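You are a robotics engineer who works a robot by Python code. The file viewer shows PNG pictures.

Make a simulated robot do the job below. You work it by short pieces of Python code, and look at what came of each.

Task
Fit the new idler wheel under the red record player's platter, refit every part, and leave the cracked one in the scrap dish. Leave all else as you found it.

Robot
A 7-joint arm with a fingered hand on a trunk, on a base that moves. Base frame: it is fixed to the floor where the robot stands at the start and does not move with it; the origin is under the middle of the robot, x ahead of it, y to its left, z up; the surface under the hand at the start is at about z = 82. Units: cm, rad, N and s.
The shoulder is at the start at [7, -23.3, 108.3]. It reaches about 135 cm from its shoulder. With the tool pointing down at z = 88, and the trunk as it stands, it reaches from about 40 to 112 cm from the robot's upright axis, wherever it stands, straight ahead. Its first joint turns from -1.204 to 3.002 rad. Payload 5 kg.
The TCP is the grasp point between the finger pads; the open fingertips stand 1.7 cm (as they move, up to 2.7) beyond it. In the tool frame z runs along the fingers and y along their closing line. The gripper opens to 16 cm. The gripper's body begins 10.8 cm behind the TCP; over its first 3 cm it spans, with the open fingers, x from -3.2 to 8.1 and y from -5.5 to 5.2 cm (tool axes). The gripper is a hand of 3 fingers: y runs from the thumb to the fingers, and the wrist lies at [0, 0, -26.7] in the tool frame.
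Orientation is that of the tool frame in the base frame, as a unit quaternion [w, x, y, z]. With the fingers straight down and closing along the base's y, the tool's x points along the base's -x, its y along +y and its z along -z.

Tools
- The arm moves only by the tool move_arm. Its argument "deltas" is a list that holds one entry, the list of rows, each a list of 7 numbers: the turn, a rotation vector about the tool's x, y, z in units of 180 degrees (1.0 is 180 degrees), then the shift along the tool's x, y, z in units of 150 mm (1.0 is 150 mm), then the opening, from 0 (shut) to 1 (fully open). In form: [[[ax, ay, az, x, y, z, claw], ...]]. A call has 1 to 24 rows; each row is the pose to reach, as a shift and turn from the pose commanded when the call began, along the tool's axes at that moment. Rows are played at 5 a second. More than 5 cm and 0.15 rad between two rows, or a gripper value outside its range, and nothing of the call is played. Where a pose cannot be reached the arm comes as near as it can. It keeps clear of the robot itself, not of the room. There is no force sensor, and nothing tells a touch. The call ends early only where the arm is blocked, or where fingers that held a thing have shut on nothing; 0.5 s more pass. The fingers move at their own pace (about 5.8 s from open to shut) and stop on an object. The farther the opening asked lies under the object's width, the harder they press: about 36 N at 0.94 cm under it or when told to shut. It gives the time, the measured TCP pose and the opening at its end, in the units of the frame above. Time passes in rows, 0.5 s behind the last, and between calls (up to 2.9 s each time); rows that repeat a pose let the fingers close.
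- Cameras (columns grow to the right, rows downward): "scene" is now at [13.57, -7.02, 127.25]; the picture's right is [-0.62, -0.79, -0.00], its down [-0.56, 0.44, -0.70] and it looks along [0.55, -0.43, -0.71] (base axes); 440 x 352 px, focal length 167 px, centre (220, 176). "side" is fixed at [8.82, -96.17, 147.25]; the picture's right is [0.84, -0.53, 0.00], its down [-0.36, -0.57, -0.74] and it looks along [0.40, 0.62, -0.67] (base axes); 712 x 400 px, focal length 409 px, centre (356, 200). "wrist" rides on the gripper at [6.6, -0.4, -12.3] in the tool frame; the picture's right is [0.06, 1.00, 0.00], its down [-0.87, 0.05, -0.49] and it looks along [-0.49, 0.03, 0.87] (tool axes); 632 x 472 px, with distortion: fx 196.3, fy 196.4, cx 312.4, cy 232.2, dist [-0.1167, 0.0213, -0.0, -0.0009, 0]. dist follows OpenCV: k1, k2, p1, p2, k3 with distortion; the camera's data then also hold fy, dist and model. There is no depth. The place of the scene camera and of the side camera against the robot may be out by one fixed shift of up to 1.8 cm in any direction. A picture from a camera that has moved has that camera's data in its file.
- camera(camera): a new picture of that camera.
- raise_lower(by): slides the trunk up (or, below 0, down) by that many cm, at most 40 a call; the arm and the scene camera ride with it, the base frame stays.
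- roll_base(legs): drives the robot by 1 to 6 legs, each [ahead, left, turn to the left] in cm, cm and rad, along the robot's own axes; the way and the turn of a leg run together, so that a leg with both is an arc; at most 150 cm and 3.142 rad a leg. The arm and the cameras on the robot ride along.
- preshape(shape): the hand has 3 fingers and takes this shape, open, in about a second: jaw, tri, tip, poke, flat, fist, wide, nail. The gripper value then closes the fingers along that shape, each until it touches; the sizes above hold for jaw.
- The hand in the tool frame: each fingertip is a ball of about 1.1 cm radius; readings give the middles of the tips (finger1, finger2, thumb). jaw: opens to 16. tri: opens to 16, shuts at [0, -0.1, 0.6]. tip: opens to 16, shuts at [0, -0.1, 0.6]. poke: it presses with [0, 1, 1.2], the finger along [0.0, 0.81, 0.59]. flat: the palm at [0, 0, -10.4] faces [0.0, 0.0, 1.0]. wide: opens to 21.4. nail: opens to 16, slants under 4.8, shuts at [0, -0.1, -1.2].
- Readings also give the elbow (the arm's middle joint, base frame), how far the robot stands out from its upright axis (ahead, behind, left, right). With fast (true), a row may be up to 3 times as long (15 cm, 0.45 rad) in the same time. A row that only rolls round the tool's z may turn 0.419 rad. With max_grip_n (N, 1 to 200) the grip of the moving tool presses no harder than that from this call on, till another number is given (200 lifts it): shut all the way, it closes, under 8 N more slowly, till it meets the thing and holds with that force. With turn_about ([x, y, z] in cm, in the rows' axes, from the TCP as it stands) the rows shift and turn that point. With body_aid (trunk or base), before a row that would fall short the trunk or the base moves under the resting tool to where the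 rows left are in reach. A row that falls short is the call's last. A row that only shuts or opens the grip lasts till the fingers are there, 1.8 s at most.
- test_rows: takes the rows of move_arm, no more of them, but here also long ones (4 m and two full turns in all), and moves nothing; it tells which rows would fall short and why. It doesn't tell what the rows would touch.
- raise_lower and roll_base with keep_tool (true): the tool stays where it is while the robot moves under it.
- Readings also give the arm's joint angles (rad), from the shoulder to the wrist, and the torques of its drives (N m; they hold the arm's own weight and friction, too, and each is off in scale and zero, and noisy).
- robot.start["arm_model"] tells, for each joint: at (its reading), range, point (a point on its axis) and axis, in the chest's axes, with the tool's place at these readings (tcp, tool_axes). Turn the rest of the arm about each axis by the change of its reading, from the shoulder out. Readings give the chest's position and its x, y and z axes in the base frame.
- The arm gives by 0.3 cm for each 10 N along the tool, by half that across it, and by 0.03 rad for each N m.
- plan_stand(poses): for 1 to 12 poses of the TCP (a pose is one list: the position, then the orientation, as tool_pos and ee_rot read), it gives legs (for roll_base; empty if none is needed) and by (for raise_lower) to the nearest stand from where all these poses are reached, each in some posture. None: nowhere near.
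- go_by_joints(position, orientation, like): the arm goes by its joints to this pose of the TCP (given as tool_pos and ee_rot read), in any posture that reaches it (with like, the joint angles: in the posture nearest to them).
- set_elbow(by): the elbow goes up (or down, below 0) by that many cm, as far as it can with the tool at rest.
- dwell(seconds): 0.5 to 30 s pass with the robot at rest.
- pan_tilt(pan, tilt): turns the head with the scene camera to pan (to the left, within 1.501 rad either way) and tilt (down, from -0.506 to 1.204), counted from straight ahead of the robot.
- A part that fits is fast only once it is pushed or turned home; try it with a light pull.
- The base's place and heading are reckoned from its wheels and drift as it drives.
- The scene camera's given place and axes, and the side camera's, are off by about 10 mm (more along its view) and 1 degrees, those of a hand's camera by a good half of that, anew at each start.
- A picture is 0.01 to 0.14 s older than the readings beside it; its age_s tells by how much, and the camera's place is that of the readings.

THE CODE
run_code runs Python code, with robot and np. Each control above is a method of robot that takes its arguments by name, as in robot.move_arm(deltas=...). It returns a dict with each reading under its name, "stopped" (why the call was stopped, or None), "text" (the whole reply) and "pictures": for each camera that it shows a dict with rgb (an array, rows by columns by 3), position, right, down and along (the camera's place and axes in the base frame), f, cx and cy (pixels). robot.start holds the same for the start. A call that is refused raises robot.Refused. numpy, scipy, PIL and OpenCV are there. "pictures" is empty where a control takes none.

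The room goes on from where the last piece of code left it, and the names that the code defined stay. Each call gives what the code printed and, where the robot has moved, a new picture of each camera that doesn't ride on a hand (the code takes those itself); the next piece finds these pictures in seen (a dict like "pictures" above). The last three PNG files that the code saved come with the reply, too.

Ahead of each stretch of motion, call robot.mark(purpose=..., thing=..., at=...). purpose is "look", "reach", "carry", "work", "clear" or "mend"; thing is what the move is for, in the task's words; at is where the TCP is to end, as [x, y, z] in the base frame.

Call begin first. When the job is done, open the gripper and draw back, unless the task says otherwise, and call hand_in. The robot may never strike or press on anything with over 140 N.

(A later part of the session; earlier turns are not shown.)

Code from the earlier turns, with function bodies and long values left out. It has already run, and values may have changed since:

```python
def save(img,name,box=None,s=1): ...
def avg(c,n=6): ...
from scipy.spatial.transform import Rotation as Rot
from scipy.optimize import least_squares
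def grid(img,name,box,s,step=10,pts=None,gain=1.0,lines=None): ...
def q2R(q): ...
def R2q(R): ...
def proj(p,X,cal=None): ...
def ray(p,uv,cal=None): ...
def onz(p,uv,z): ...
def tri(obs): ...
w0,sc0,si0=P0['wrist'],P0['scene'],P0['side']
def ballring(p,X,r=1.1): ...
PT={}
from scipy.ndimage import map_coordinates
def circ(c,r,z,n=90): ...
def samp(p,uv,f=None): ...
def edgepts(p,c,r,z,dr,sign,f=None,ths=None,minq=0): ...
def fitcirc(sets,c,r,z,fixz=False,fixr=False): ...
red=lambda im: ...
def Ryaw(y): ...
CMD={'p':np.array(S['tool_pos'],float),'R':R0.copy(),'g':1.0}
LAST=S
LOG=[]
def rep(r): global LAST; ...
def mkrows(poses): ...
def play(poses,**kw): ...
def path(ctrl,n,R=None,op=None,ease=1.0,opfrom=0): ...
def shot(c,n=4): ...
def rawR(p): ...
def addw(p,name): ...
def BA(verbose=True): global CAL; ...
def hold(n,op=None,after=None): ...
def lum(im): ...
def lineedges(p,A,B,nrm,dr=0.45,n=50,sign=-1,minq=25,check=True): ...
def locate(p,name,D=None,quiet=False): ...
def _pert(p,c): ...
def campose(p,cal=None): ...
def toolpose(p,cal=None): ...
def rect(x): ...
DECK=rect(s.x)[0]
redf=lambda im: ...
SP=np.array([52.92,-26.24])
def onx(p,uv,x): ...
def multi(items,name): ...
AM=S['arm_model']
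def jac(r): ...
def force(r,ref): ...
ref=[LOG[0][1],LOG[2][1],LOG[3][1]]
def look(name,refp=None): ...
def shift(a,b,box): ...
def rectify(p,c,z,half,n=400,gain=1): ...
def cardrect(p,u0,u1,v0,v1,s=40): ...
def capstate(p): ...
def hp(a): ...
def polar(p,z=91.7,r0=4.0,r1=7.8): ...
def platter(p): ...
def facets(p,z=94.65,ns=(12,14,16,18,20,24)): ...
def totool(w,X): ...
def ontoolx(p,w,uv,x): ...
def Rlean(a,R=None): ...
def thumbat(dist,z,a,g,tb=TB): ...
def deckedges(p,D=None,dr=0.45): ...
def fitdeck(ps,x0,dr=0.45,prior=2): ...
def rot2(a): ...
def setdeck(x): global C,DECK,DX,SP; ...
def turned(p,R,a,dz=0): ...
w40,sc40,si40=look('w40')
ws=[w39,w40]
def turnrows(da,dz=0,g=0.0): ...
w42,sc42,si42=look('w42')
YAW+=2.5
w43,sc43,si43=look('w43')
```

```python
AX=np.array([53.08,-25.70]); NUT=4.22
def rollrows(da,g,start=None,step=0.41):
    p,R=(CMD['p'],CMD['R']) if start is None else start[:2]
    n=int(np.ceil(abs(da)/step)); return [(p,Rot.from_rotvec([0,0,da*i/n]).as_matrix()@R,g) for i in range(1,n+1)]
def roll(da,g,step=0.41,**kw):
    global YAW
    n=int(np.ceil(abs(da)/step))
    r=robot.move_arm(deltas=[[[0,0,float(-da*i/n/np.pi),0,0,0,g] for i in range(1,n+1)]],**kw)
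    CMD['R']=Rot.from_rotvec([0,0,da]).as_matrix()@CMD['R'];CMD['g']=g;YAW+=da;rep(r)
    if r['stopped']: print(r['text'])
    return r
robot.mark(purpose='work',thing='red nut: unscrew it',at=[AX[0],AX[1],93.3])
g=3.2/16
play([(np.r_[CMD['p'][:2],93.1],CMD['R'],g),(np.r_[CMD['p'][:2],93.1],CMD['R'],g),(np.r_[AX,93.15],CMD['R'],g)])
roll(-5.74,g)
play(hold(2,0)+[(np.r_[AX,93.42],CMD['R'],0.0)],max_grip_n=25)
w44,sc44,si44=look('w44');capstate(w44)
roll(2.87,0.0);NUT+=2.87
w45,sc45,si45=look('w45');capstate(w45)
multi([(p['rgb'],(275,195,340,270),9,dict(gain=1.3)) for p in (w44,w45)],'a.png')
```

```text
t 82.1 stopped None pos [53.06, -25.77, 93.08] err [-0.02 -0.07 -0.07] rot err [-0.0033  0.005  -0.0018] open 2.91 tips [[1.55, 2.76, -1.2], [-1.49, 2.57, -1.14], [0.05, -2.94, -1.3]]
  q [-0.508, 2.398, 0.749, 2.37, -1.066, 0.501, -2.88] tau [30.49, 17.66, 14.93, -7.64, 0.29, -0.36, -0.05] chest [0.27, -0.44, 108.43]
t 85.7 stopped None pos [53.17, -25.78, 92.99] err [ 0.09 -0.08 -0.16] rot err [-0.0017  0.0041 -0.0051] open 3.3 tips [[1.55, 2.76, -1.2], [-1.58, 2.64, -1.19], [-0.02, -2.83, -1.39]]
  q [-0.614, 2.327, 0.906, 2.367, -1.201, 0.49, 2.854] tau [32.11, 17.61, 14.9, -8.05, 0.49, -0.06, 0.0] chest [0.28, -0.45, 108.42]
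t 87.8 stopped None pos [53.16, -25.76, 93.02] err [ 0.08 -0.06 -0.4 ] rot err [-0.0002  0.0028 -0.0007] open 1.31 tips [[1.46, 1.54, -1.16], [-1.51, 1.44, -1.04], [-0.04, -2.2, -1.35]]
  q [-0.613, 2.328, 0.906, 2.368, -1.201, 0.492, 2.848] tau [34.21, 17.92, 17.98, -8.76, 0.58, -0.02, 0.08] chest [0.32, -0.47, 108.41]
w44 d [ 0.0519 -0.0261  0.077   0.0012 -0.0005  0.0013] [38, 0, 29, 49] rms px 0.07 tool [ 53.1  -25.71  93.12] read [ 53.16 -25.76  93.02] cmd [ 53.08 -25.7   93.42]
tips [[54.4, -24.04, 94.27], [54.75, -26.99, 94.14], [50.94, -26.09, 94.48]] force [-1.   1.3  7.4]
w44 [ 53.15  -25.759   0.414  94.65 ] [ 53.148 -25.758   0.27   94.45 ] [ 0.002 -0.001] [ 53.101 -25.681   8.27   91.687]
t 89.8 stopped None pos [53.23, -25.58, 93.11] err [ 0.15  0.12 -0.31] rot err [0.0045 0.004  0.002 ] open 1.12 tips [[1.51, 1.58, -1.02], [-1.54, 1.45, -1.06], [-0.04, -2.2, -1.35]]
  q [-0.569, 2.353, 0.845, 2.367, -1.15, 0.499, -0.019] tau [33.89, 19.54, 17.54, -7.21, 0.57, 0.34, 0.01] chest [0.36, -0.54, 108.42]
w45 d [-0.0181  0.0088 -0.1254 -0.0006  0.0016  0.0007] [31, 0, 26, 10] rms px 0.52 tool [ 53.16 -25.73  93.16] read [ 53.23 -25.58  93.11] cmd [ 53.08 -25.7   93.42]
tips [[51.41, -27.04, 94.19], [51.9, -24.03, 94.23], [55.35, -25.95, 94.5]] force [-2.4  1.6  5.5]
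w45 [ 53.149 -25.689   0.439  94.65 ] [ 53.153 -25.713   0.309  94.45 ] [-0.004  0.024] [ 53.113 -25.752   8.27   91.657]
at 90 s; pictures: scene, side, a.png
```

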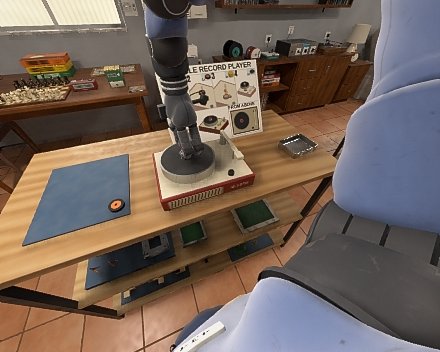

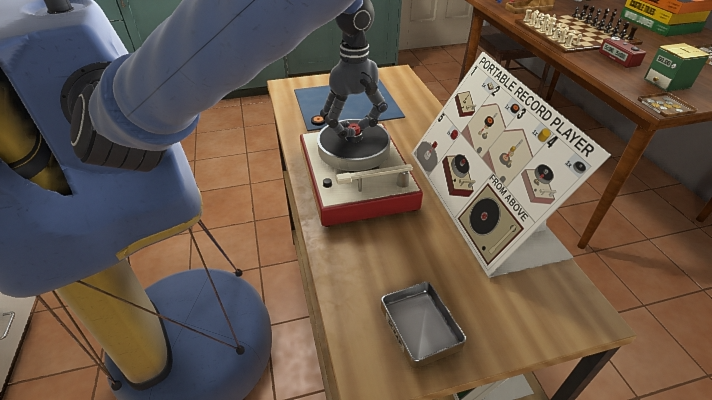

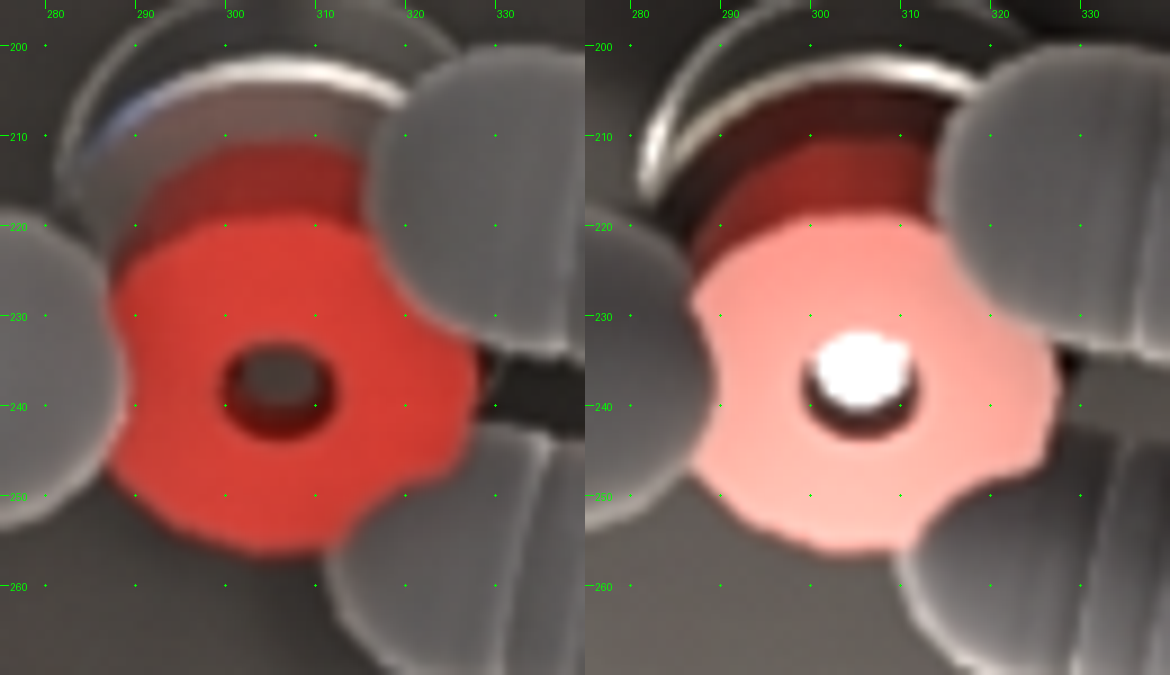

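```python
roll(2.87,0.0);NUT+=2.87
w46,sc46,si46=look('w46');capstate(w46)
multi([(p['rgb'],(275,195,340,270),9,dict(gain=1.3)) for p in (w43,w46)],'a.png')
multi([(p['rgb'],(330,105,380,150),13,dict(gain=1.5)) for p in (si43,si46)],'b.png')
```

```text
t 91.9 stopped None pos [53.19, -25.62, 93.16] err [ 0.11  0.08 -0.26] rot err [-0.0072 -0.      0.0026] open 1.12 tips [[1.51, 1.58, -1.02], [-1.54, 1.45, -1.06], [-0.04, -2.2, -1.35]]
  q [-0.522, 2.386, 0.78, 2.37, -1.098, 0.503, -2.885] tau [32.1, 16.49, 15.36, -8.57, 0.31, -0.16, -0.14] chest [0.35, -0.46, 108.24]
w46 d [-0.011  -0.1031 -0.1103  0.001  -0.0005  0.0027] [34, 0, 19, 50] rms px 0.08 tool [ 53.13 -25.71  93.22] read [ 53.19 -25.62  93.16] cmd [ 53.08 -25.7   93.42]
tips [[55.16, -24.9, 94.23], [53.89, -27.68, 94.29], [51.08, -24.91, 94.56]] force [-0.4  0.2  2.5]
w46 [ 53.104 -25.81    0.418  94.65 ] [ 53.124 -25.737   0.256  94.45 ] [-0.02  -0.073] [ 53.124 -25.675   8.27   91.665]
at 92 s; pictures: scene, side, a.png, b.png
```

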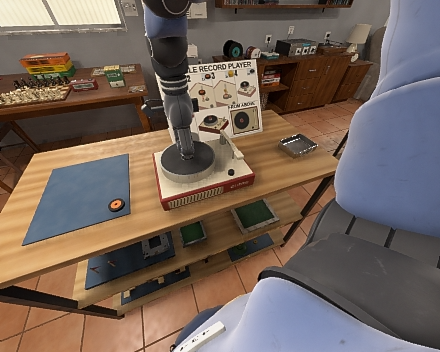

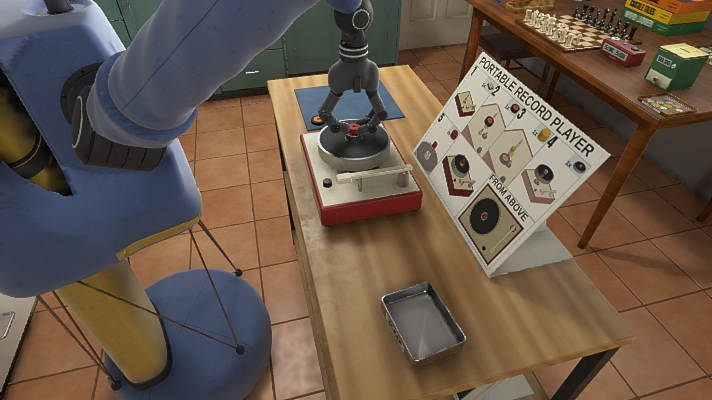

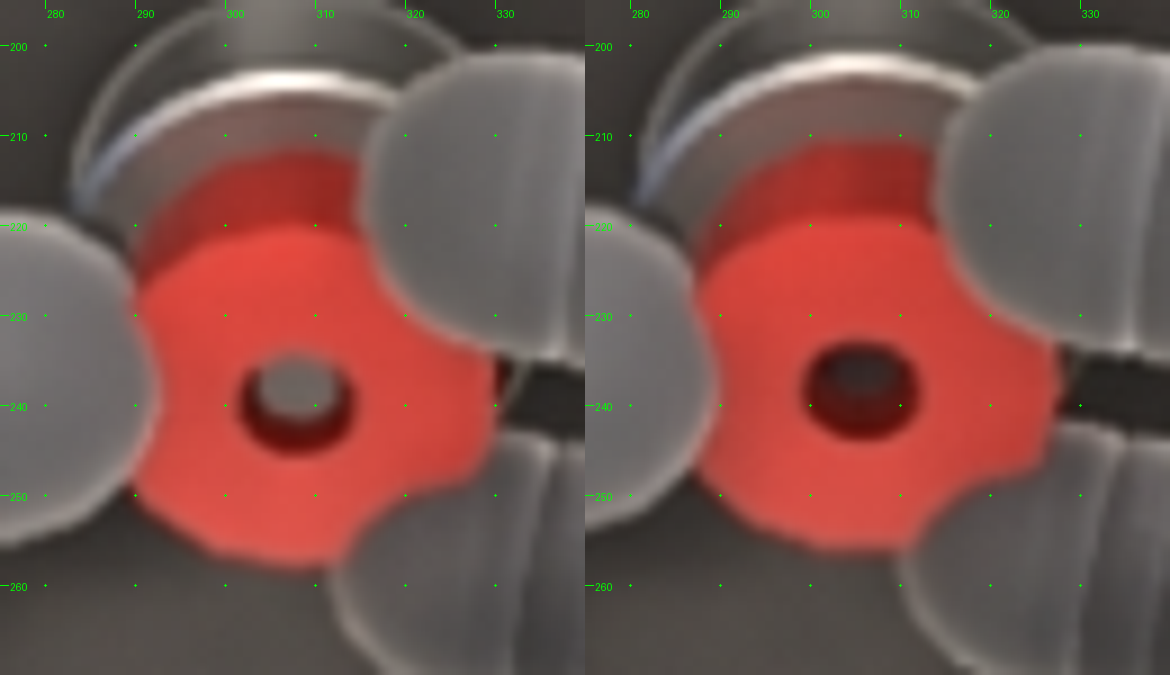

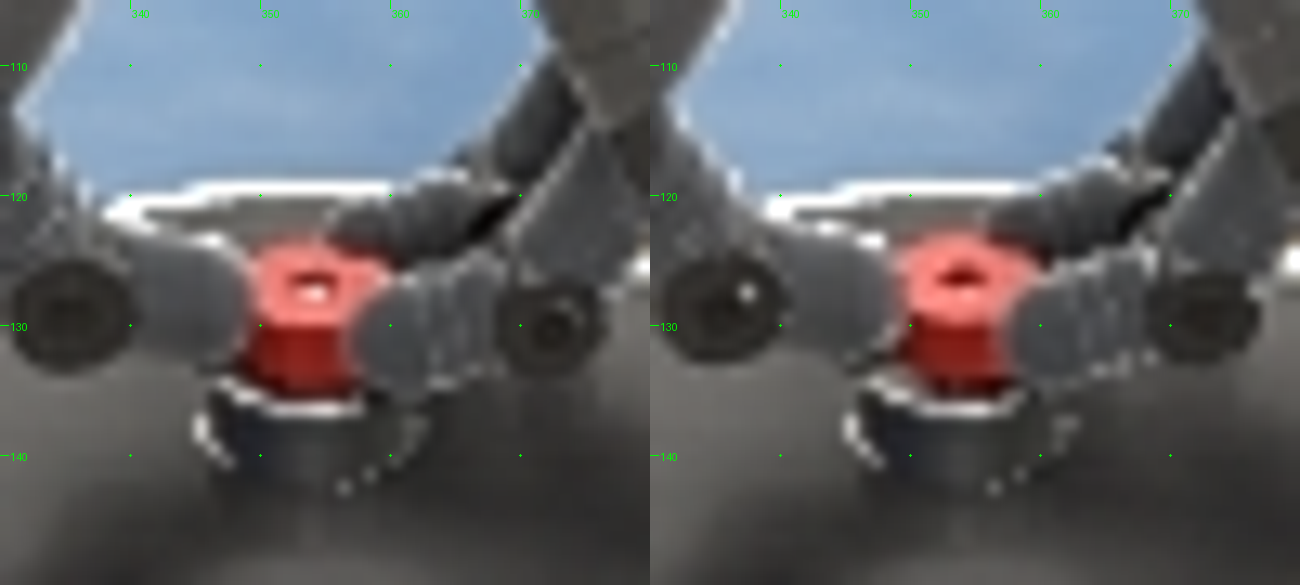

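```python
def rewind(z,da=-5.74,g=3.2/16):
    play([(np.r_[AX,z],CMD['R'],g)]*2); roll(da,g)
rewind(93.25)
play(hold(2,0)+[(np.r_[AX,93.62],CMD['R'],0.0)])
for i in range(2):
    roll(2.87,0.0);NUT+=2.87
    w,sc,si=look('w47_%d'%i)
    print('turns',NUT/2/np.pi)
    if toolpose(w)[0][2]>93.45: break
multi([(p['rgb'],(275,195,340,270),9,dict(gain=1.3)) for p in (w46,w)],'a.png')
multi([(p['rgb'],(330,105,380,150),13,dict(gain=1.5)) for p in (si46,si)],'b.png')
```

```text
t 92.8 stopped None pos [53.12, -25.76, 93.23] err [ 0.04 -0.06 -0.02] rot err [-0.0039  0.0022 -0.0018] open 3.89 tips [[1.56, 2.44, -1.23], [-1.58, 2.38, -1.21], [0.0, -3.03, -1.31]]
  q [-0.524, 2.384, 0.778, 2.368, -1.096, 0.503, -2.883] tau [30.92, 17.75, 14.85, -8.22, 0.3, -0.16, -0.03] chest [0.34, -0.47, 108.24]
t 96.6 stopped None pos [52.98, -25.64, 93.16] err [-0.1   0.06 -0.09] rot err [ 0.0011  0.0043 -0.0064] open 3.23 tips [[1.48, 2.67, -1.22], [-1.56, 2.68, -1.26], [-0.02, -2.83, -1.31]]
  q [-0.606, 2.33, 0.895, 2.367, -1.192, 0.494, 2.855] tau [32.06, 17.23, 14.78, -8.04, 0.31, -0.3, 0.02] chest [0.31, -0.31, 108.37]
t 98.3 stopped None pos [53.06, -25.77, 93.21] err [-0.02 -0.07 -0.41] rot err [ 0.0011  0.0043 -0.0007] open 1.41 tips [[1.55, 1.62, -1.23], [-1.45, 1.58, -1.18], [-0.07, -2.1, -1.25]]
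  q [-0.604, 2.33, 0.895, 2.367, -1.192, 0.496, 2.848] tau [37.09, 18.16, 18.3, -11.2, 0.53, -0.74, 0.03] chest [0.34, -0.35, 108.35]
t 100.3 stopped None pos [53.19, -25.53, 93.36] err [ 0.11  0.17 -0.26] rot err [-0.003  -0.0027  0.0033] open 1.37 tips [[1.53, 1.73, -1.19], [-1.52, 1.66, -1.1], [-0.07, -2.1, -1.25]]
  q [-0.565, 2.354, 0.845, 2.37, -1.15, 0.496, -0.019] tau [35.22, 19.01, 16.58, -8.35, -0.47, 0.62, 0.07] chest [0.31, -0.36, 108.39]
w47_0 d [-0.0465  0.0466 -0.1374 -0.0011  0.0018  0.0009] [31, 0, 26, 9] rms px 0.52 tool [ 53.18 -25.7   93.26] read [ 53.19 -25.53  93.36] cmd [ 53.08 -25.7   93.62]
tips [[51.28, -27.01, 94.45], [51.7, -23.99, 94.35], [55.27, -25.87, 94.52]] force [-3.7 -1.6  9.7]
turns 2.0419579198690174
t 102.3 stopped None pos [53.04, -25.78, 93.31] err [-0.04 -0.08 -0.31] rot err [-0.0022  0.0033  0.0009] open 1.37 tips [[1.53, 1.67, -1.2], [-1.54, 1.6, -1.08], [-0.07, -2.1, -1.25]]
  q [-0.518, 2.384, 0.777, 2.368, -1.093, 0.506, -2.887] tau [34.61, 18.89, 17.29, -11.27, 0.43, -1.06, 0.12] chest [0.27, -0.57, 108.39]
w47_1 d [ 0.0039  0.0036 -0.0956  0.0009 -0.0004  0.0002] [35, 0, 19, 50] rms px 0.11 tool [ 53.1  -25.72  93.28] read [ 53.04 -25.78  93.31] cmd [ 53.08 -25.7   93.62]
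tips [[55.23, -24.94, 94.47], [54.0, -27.76, 94.35], [51.14, -24.99, 94.53]] force [2.9 0.3 7. ]
turns 2.4987326065427573
at 102 s; pictures: scene, side, a.png, b.png
```

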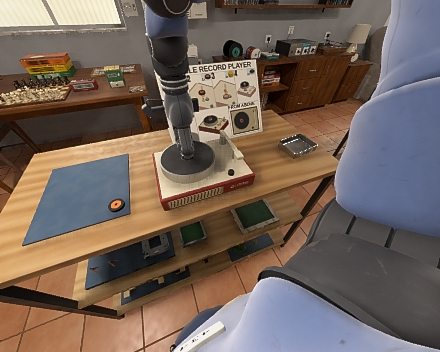

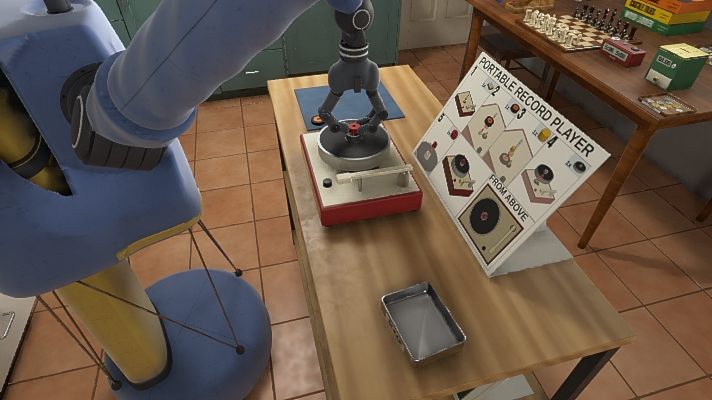

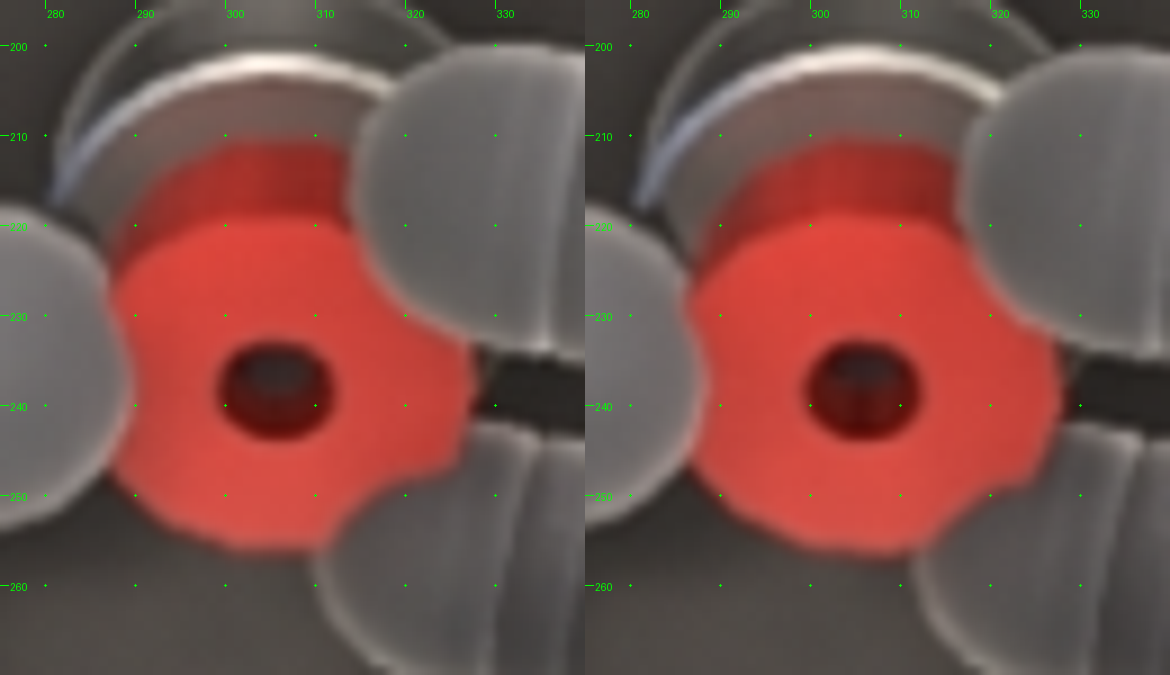

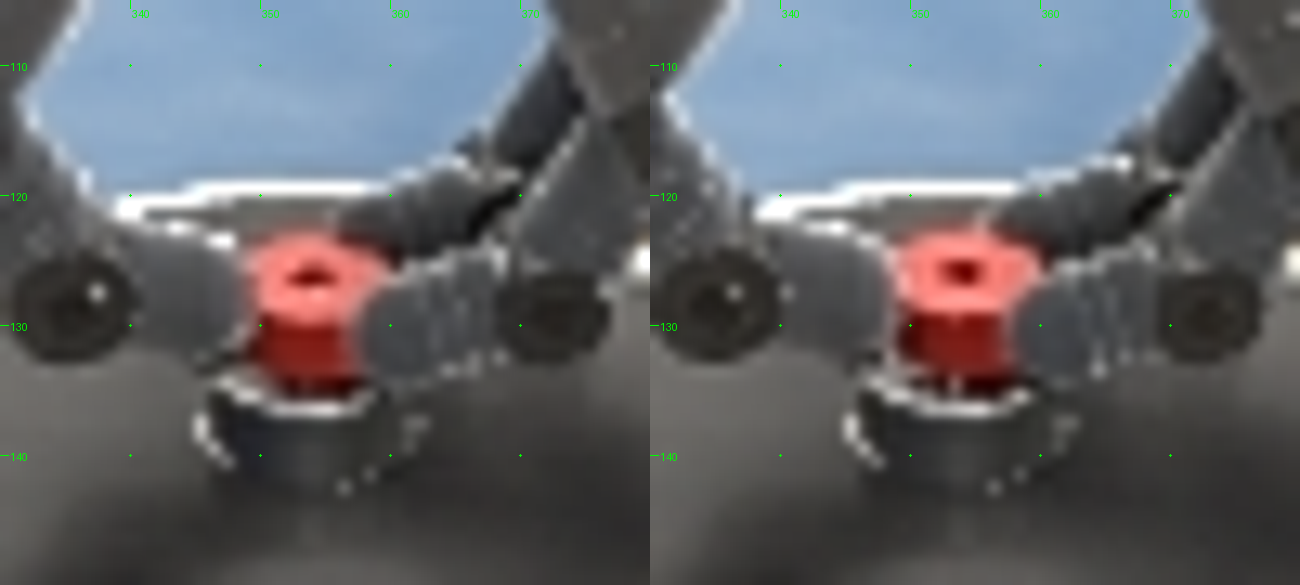

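```python
def zrows(seq,**kw):
    # seq: (yaw change, base position, grip) from the pose commanded now; tool stays upright
    global YAW
    rows=[[0.,0.,float(-a/np.pi)]+[float(v) for v in CMD['R'].T@(np.array(p)-CMD['p'])/15]+[float(g)] for a,p,g in seq]
    r=robot.move_arm(deltas=[rows],**kw); a,p,g=seq[-1]
    CMD['R']=Rot.from_rotvec([0,0,a]).as_matrix()@CMD['R'];CMD['p']=np.array(p,float);CMD['g']=g;YAW+=a
    global LAST
    LAST=r;LOG.append((CMD['p'].copy(),r))
    if r['stopped']: print(r['text'])
    return r
def regrip(z,da,z2,g=3.2/16):
    p=np.r_[AX,z]; n=int(np.ceil(abs(da)/0.41))
    return zrows([(0,p,g)]*2+[(da*i/n,p,g) for i in range(1,n+1)]+[(da,p,0.0)]*2+[(da,np.r_[AX,z2],0.0)])
def stroke(da,step=0.41,**kw):
    n=int(np.ceil(abs(da)/step)); return zrows([(da*i/n,CMD['p'],0.0) for i in range(1,n+1)],**kw)
def unscrew(k):
    global NUT
    for i in range(k):
        z=93.25+0.1*(NUT/2/np.pi-1.58)
        r=regrip(z,-5.74,z+0.42)
        if r['stopped']: return
        f0=force(r,ref)
        r=stroke(5.74);NUT+=5.74
        w=shot('wrist');locate(w,'u%d'%len(LOG),DECK,quiet=True);lag=CMD['p'][2]-0.11-toolpose(w)[0][2]
        print('turns %.2f'%(NUT/2/np.pi),'tool',toolpose(w)[0].round(2),'lag %.2f'%lag,'force',f0,force(r,ref),'open',r['opening'],'q7',r['joint angles'][6])
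        if r['stopped'] or lag<0.1: break
    return w
w=unscrew(3);si=shot('side')
multi([(p['rgb'],(275,195,340,270),9,dict(gain=1.3)) for p in (w46,w)],'a.png')
multi([(p['rgb'],(330,105,380,150),13,dict(gain=1.5)) for p in (si46,si)],'b.png')
```

```text
turns 3.41 tool [ 53.15 -25.68  93.68] lag -0.03 force [-2.2  1.1 10.7] [ 0.5  0.  -0.3] open 1.18 q7 -2.892
at 112 s; pictures: scene, side, a.png, b.png
```

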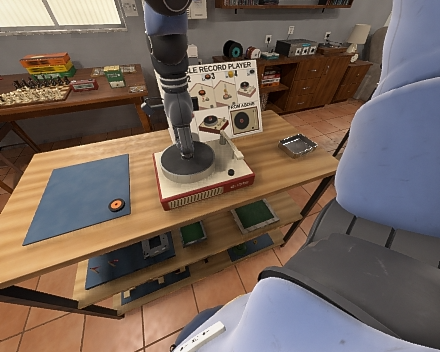

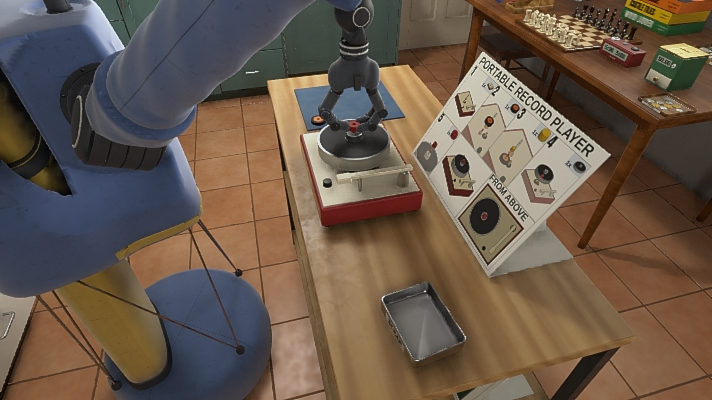

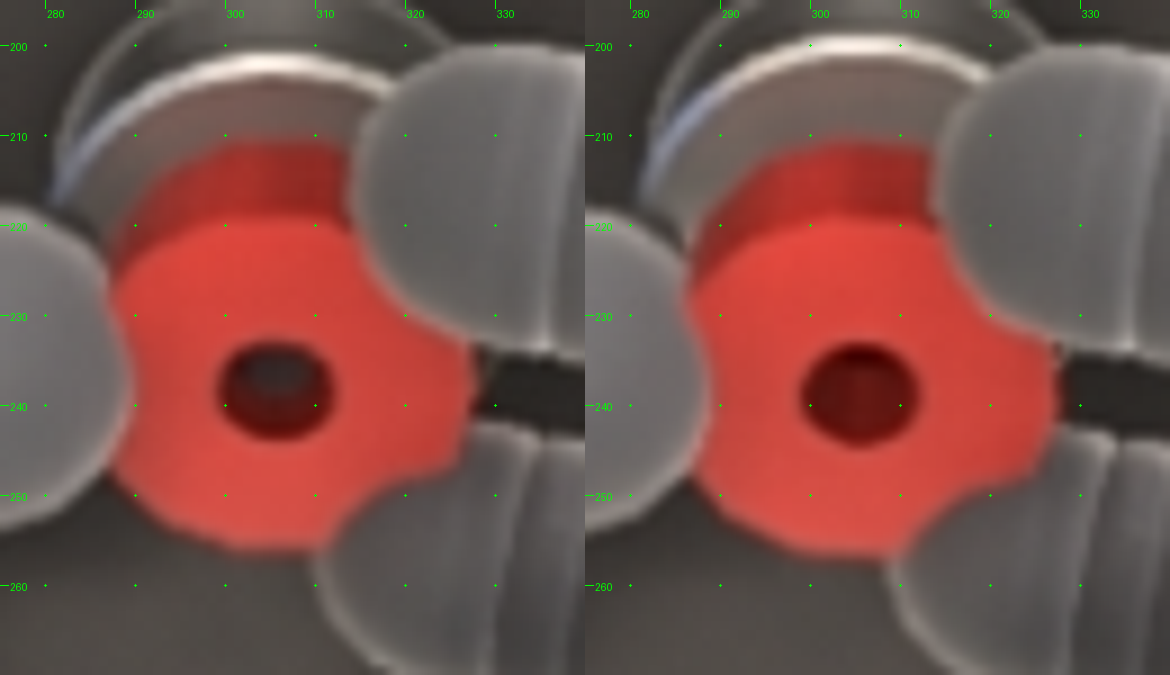

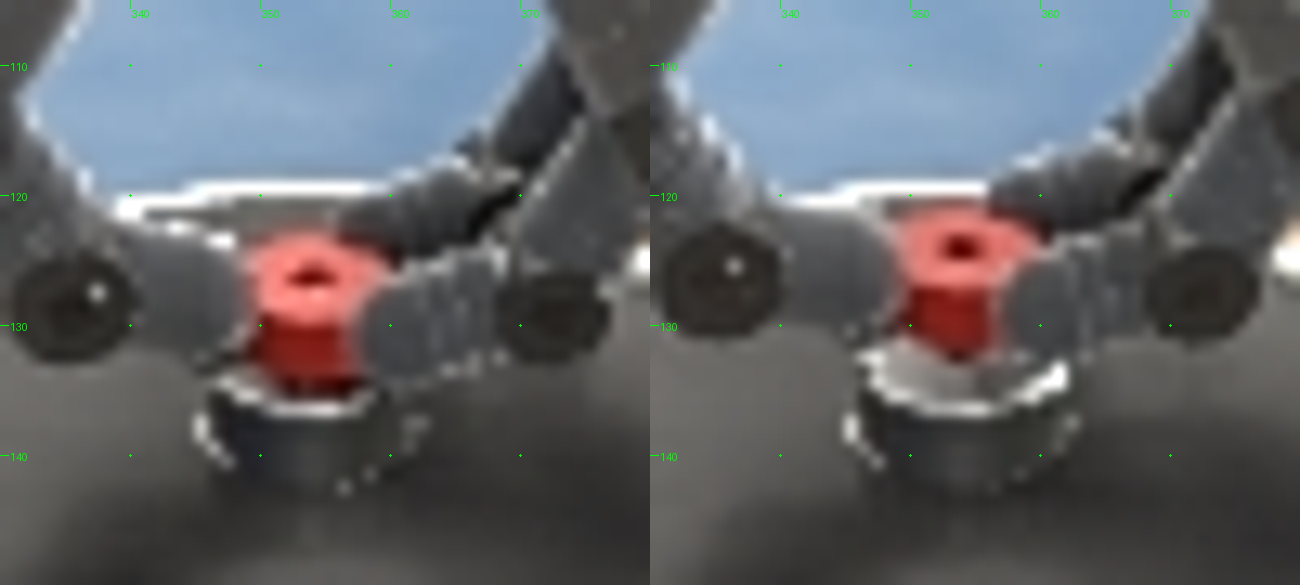

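```python
MATZ=82.6
NUTXY=np.array([61.0,15.0])
robot.mark(purpose='carry',thing='red nut, to the mat',at=[61.0,15.0,82.6])
def chain(*parts):
    # parts: (ctrl,n,kwargs) played one after the other as one list of rows
    sv=dict(CMD); out=[]
    for ctrl,n,kw in parts:
        out+=path(ctrl,n,**kw); CMD['p'],CMD['R'],CMD['g']=out[-1]
    CMD.update(sv); return out
def setyaw(a,y0,y1,i0=0,i1=None):
    i1=len(a) if i1 is None else i1
    return [(p,Ryaw(y0+(y1-y0)*np.clip((i+1-i0)/(i1-i0),0,1)),g) for i,(p,R,g) in enumerate(a)]
print(YAW,np.abs(Ryaw(YAW)-CMD['R']).max())
a=chain(([np.r_[AX,95.6]],2,dict(ease=0)),([np.r_[AX,100.5],[58,0,101],np.r_[NUTXY,96],np.r_[NUTXY,84.5]],19,dict(ease=0.85)))
a=setyaw(a,YAW,YAW-2.5,2,20)
print(max(np.linalg.norm(np.diff([x[0] for x in a],axis=0),axis=1)))
t=robot.test_rows(deltas=[mkrows(a)])['text'];print(t)
if t.startswith('every'):
    play(a);YAW-=2.5
    w48=shot('wrist');sc48=shot('scene');si48=shot('side')
    grid(w48['rgb'],'a.png',(0,0,632,472),2,step=20,gain=1.2)
```

```text
4.32 5.551115123125783e-16
3.6875656567393866
would fall short: row 11, 12, 13, 14, 15, 16, 17, 18, 19, 20, 21 (row 11: joint 2, 5 at its end (1 is at the shoulder); short by 3.9 cm and 0.14 rad; another posture of the arm reaches the last pose; with body_aid the robot looks for a place from which the rows are in reach)
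fingertips at the last pose, as now bent (base frame): [[60.0, 13.2, 85.5], [59.3, 16.1, 85.5], [63.2, 15.5, 85.7]]
at 112 s; pictures: scene, side
```

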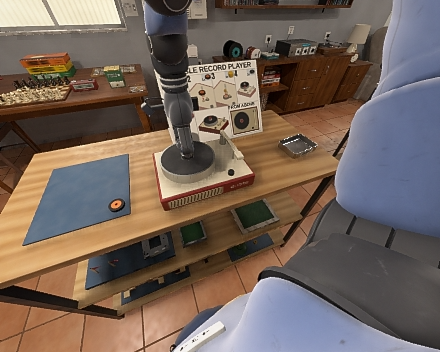

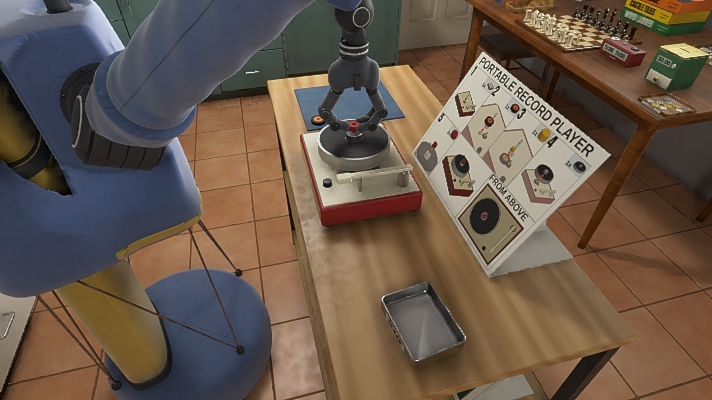

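```python
DISH=np.array([tri([(sc0,a_),(si0,b_)]) for a_,b_ in [((278,140.5),(428.5,281.5)),((300,133.5),(467,339)),((318.5,145.3),(415.5,362)),((294.5,154.5),(380.5,297.5))]]);print(DISH,DISH.mean(0))
def reach(xy,z,yaw=None):
    a=chain(([np.r_[AX,96.5]],1,dict(ease=0)),([np.r_[(AX+xy)/2,97],np.r_[xy,94],np.r_[xy,z]],19,dict(ease=0)))
    a=setyaw(a,YAW,YAW-2.5 if yaw is None else yaw,1,20)
    return robot.test_rows(deltas=[mkrows(a)])['text'].split('\n')[0][:130]
for xy,z in [((55.85,-1.5),82.5),((58,5),82.5),((60,10),82.5),((64,-4),82.5),((70,-6),82.5),((76,-8),82.5),((74.8,5.2),86),((77,6),86),((70,10),86),(DISH.mean(0)[:2],84)]:
    print(xy,reach(np.array(xy),z))
print(robot.plan_stand(poses=[[55.85,-1.5,82.5,0,0,1,0],[61,15,82.5,0,0,1,0],[53,-26,97,0,0,1,0],[*DISH.mean(0)[:2],84,0,0,1,0]])['text'])
```

```text
[[ 45.20722655 -64.67547797  85.06103772]
 [ 42.82131892 -77.00283881  85.09235249]
 [ 33.227271   -75.58394062  84.91662233]
 [ 35.73433674 -62.72313858  84.68854051]] [ 39.2475383  -69.996349    84.93963826]
(55.85, -1.5) would fall short: row 13, 14, 15, 16, 17, 18, 19, 20 (row 13: joint 2, 5 at its end (1 is at the shoulder); short by 1.8 cm and 0.
(58, 5) would fall short: row 11, 12, 13, 14, 15, 16, 17, 18, 19, 20 (row 11: joint 2, 5 at its end (1 is at the shoulder); short by 2.1 c
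(60, 10) would fall short: row 10, 11, 12, 13, 14, 15, 16, 17, 18, 19, 20 (row 10: joint 2, 5 at its end (1 is at the shoulder); short by 2
(64, -4) would fall short: row 13, 14, 15, 16, 17, 18, 19, 20 (row 13: joint 2, 5 at its end (1 is at the shoulder); short by 1.0 cm and 0.
(70, -6) would fall short: row 13, 14, 15, 16, 17, 18, 19, 20 (row 13: joint 2, 5 at its end (1 is at the shoulder); short by 0.7 cm and 0.
(76, -8) would fall short: row 13, 14, 15, 16, 17, 18, 19, 20 (row 13: joint 2, 5 at its end (1 is at the shoulder); short by 0.9 cm and 0.
(74.8, 5.2) would fall short: row 10, 11, 12, 13, 14, 15, 16, 17, 18, 19, 20 (row 10: joint 2, 5 at its end (1 is at the shoulder); short by 0
(77, 6) would fall short: row 10, 11, 12, 13, 14, 15, 16, 17, 18, 19, 20 (row 10: joint 2, 5 at its end (1 is at the shoulder); short by 1
(70, 10) would fall short: row 10, 11, 12, 13, 14, 15, 16, 17, 18, 19, 20 (row 10: joint 2, 5 at its end (1 is at the shoulder); short by 2
[ 39.2475383 -69.996349 ] every row is in reach
legs: []
by: 0.0
at 112 s; pictures: scene, side
```

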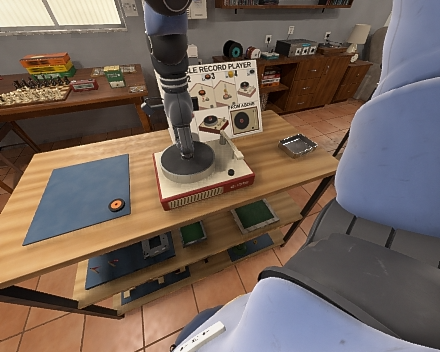

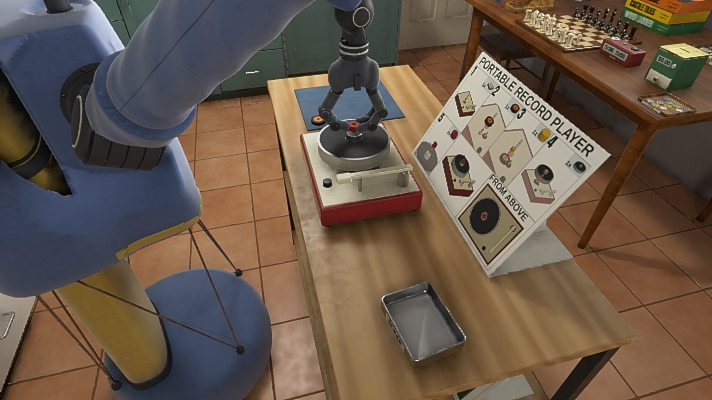

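```python
def fk(q):
    dq=np.array(q)-AM['at']; Q=np.eye(3); t=np.zeros(3)
    for i in range(7):
        p=np.array(AM['point'][i]); ax=np.array(AM['axis'][i]); Ri=Rot.from_rotvec(ax/np.linalg.norm(ax)*dq[i]).as_matrix()
        t=t+Q@(p-Ri@p); Q=Q@Ri
    return Q@np.array(AM['tcp'])+t, Q@np.array(AM['tool_axes']).T
RG=np.array(AM['range'])
def margin(p):
    q0=np.array([-0.52,2.38,0.78,2.37,-1.09,0.5,0])
    def res(q):
        x,R=fk(q); m=np.minimum(q-RG[:,0],RG[:,1]-q)
        return np.r_[(x-p)*3,(R[:,2]-[0,0,-1])*200,np.exp(-m/0.12)*.3,(q-q0)*0.01]
    s=least_squares(res,q0); q=s.x; m=np.minimum(q-RG[:,0],RG[:,1]-q); return round(float(m.min()),2),int(m.argmin())+1
T_=dict(spindle=(53,-25.7,93),hi=(53,-25.7,101),idler=(47,-28,88.5),wheel=(55.85,-1.5,82.5),wheelhi=(55.85,-1.5,95),plat=(75,4,85),plathi=(72,2,97),nut=(59,8,82.5),nuthi=(59,8,95),dish=(39,-70,83))
for dy,dz in ((0,0),(0,25),(15,0),(20,0),(25,0),(30,0)):
    print(dy,dz,{k:margin(np.array(v)-[0.6,-0.9+dy,108+dz]) for k,v in T_.items()})
```

```text
0 0 {'spindle': (0.14, 4), 'hi': (0.2, 4), 'idler': (-0.01, 4), 'wheel': (-0.15, 2), 'wheelhi': (-0.13, 2), 'plat': (-0.28, 2), 'plathi': (-0.25, 2), 'nut': (-0.31, 2), 'nuthi': (-0.3, 2), 'dish': (-0.35, 5)}
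0 25 {'spindle': (0.15, 2), 'hi': (0.12, 4), 'idler': (0.06, 4), 'wheel': (-0.27, 2), 'wheelhi': (-0.2, 2), 'plat': (-0.34, 2), 'plathi': (-0.26, 2), 'nut': (-0.38, 2), 'nuthi': (-0.33, 2), 'dish': (0.03, 5)}
15 0 {'spindle': (0.21, 4), 'hi': (0.27, 4), 'idler': (0.09, 4), 'wheel': (0.1, 2), 'wheelhi': (0.12, 2), 'plat': (-0.07, 2), 'plathi': (-0.03, 2), 'nut': (-0.06, 2), 'nuthi': (-0.04, 2), 'dish': (-0.35, 5)}
20 0 {'spindle': (0.25, 4), 'hi': (0.27, 2), 'idler': (0.14, 4), 'wheel': (0.18, 4), 'wheelhi': (0.18, 2), 'plat': (-0.01, 2), 'plathi': (0.02, 2), 'nut': (0.02, 2), 'nuthi': (0.04, 2), 'dish': (-0.36, 5)}
25 0 {'spindle': (0.31, 4), 'hi': (0.27, 2), 'idler': (0.2, 4), 'wheel': (0.18, 4), 'wheelhi': (0.22, 4), 'plat': (0.05, 2), 'plathi': (0.07, 2), 'nut': (0.1, 2), 'nuthi': (0.1, 2), 'dish': (-0.36, 5)}
30 0 {'spindle': (0.34, 2), 'hi': (0.26, 2), 'idler': (0.27, 4), 'wheel': (0.19, 4), 'wheelhi': (0.23, 4), 'plat': (0.1, 2), 'plathi': (0.11, 2), 'nut': (0.17, 2), 'nuthi': (0.16, 2), 'dish': (0.45, 2)}
at 112 s; pictures: none, as the robot has not moved
```

```python
fp=[circ((0,27),30,0),circ((0,27),30,30)]
grid(si0['rgb'],'a.png',(0,0,420,400),2.5,step=0,lines=[proj(si0,l) for l in fp],gain=1.3)
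def floorview(p,z=0):
    n=450;xs=np.linspace(-60,90,n);ys=np.linspace(-50,100,n);X,Y=np.meshgrid(xs,ys,indexing='ij');Q=np.c_[X.ravel(),Y.ravel(),np.full(n*n,z)]
    t,R=campose(p);xc=(Q-t)@R;uv=proj(p,Q);ok=(xc[:,2]>0)&(np.hypot(xc[:,0],xc[:,1])/np.maximum(xc[:,2],1e-6)<2.3)
    im=np.asarray(p['rgb'],float);o=np.stack([map_coordinates(im[...,k],[uv[:,1]-.5,uv[:,0]-.5],order=1)*ok for k in range(3)],-1)
    o[abs(np.hypot(Q[:,0],Q[:,1]-27)-30)<0.3]=[0,255,255];return o.reshape(n,n,3)
save(np.hstack([floorview(p) for p in (w0,w44,sc0,si0)]),'b.png')
```

```text
at 112 s; pictures: a.png, b.png
```

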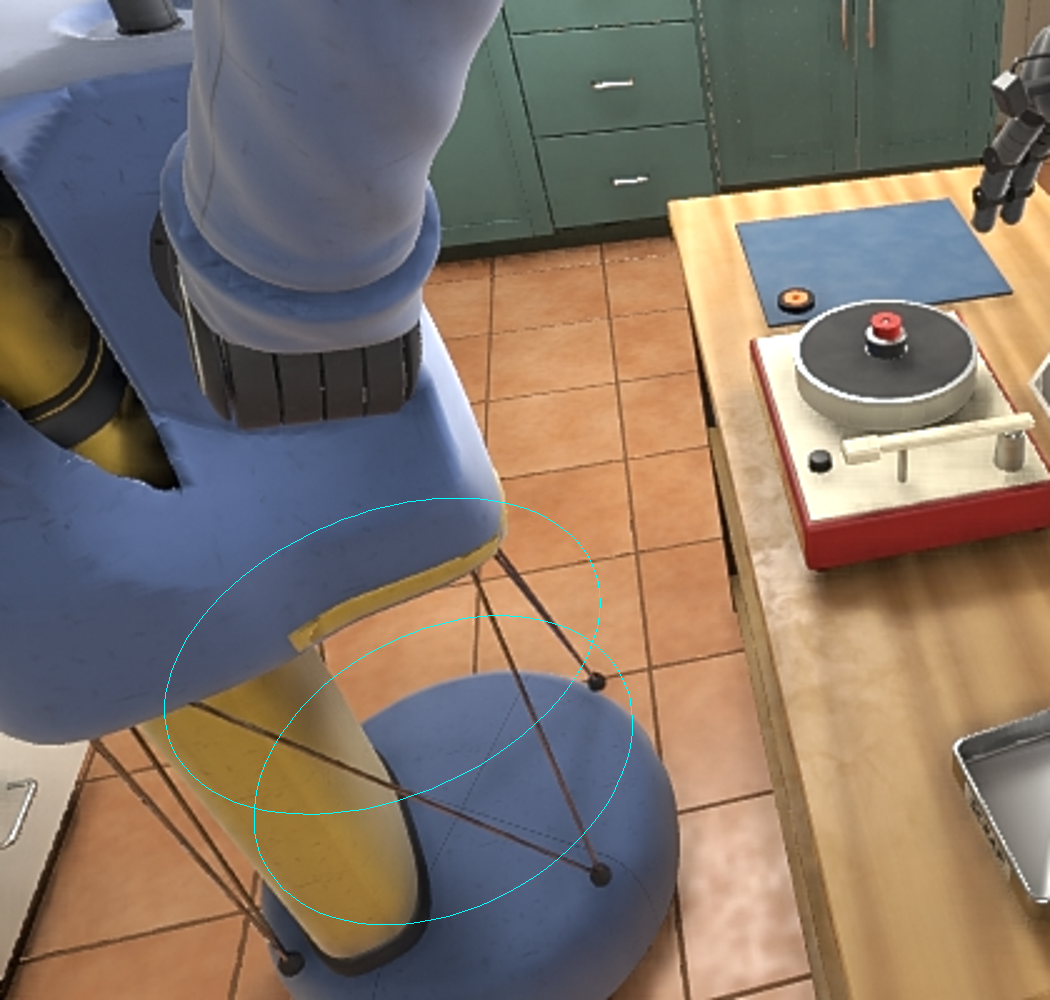

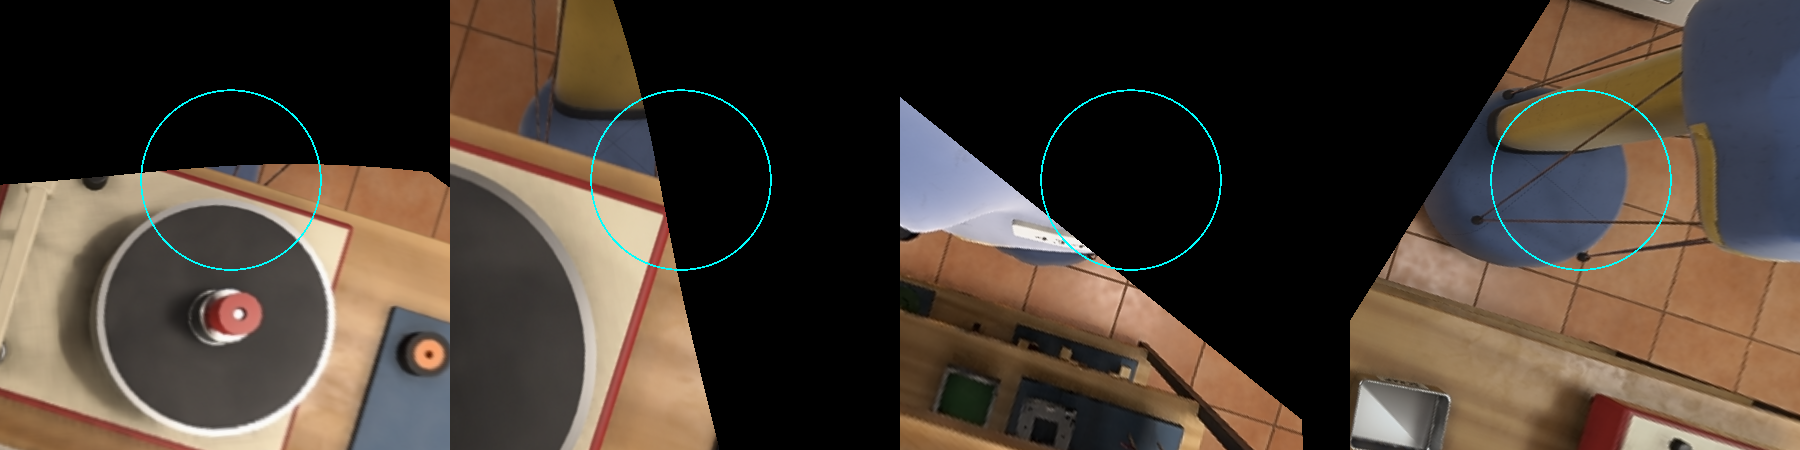

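```python
NUTXY=np.array([59.0,9.0])
robot.mark(purpose='carry',thing='red nut, to the mat',at=[59.0,9.0,82.6])
a=setyaw(path([np.r_[AX,97.3]],5),YAW,YAW-0.42,2,5);play(a);YAW-=0.42
w48,sc48,si48=look('w48')
b0=np.array(LAST['robot x, y, heading'])
r=robot.roll_base(legs=[[0,27,0]]);print(r['text'])
b1=np.array(r['robot x, y, heading']);dh=b1[2]-b0[2]
CMD['p']=np.r_[b1[:2]+rot2(dh)@(CMD['p'][:2]-b0[:2]),CMD['p'][2]];YAW+=dh;CMD['R']=Ryaw(YAW);rep(r)
w49=shot('wrist');sc49=shot('scene');si49=shot('side');w49['id']='w49'
MAT=np.array([PT[k] for k in ('matA','matB','matC','matD')])
def poly(D,n=20): return np.vstack([np.linspace(D[i],D[(i+1)%len(D)],n) for i in range(len(D))])
grid(w49['rgb'],'a.png',(0,0,632,472),2.2,step=20,gain=1.2,pts=proj(w49,np.vstack([poly(MAT),poly(DECK),PT['wheel']])))
grid(sc49['rgb'],'b.png',(80,80,380,260),4.5,step=20,pts=proj(sc49,np.vstack([poly(MAT),poly(DECK),PT['wheel']])))
```

```text
t 113.2 stopped None pos [53.08, -25.59, 97.21] err [ 0.    0.11 -0.09] rot err [-0.0037 -0.0015 -0.0004] open 1.18 tips [[1.52, 1.52, -1.18], [-1.51, 1.42, -1.26], [0.0, -2.19, -1.45]]
  q [-0.469, 2.382, 0.805, 2.344, -1.133, 0.581, -2.487] tau [30.16, 18.94, 14.28, -8.79, 0.28, -0.35, 0.03] chest [0.32, -0.4, 108.25]
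w48 d [-0.0292  0.034  -0.1117  0.0013 -0.0006  0.0016] [38, 0, 35, 50] rms px 0.08 tool [ 53.19 -25.72  97.13] read [ 53.08 -25.59  97.21] cmd [ 53.08 -25.7   97.3 ]
tips [[55.34, -25.77, 98.31], [53.07, -27.79, 98.39], [51.68, -24.13, 98.57]] force [ 0.5  0.1 -0.3]
time: 115.2
tool_pos: [53.12, 1.04, 97.19]
ee_rot: [0.001, 0.929, 0.371, 0.0]
opening: 1.13
shape: nail
fingertips: [[1.52, 1.35, -1.16], [-1.46, 1.28, -1.19], [0.0, -2.19, -1.45]]
joint angles: [-0.468, 2.379, 0.801, 2.344, -1.133, 0.579, -2.492]
joint torques: [29.03, 20.0, 15.37, -9.09, 0.36, -0.21, -0.09]
elbow: [28.33, -33.06, 145.21]
trunk travel left (down, up): [-47.4, 46.6]
robot x, y, heading: [-0.14, 26.54, 0.004]
stands out: [60.6, 28.0, 28.0, 70.6]
chest position: [0.24, 26.37, 108.29]
chest axes: [[1.0, 0.001, -0.0029], [-0.001, 1.0, 0.0051], [0.0029, -0.0051, 1.0]]
head pan, tilt: [-0.667, 0.789]
t 115.2 stopped None pos [53.12, 1.04, 97.19] err [ 0.08 -0.18 -0.11] rot err [-0.0019 -0.0007 -0.0015] open 1.13 tips [[1.52, 1.35, -1.16], [-1.46, 1.28, -1.19], [0.0, -2.19, -1.45]]
  q [-0.468, 2.379, 0.801, 2.344, -1.133, 0.579, -2.492] tau [29.03, 20.0, 15.37, -9.09, 0.36, -0.21, -0.09] chest [0.24, 26.37, 108.29]
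at 115 s; pictures: scene, side, a.png, b.png
```

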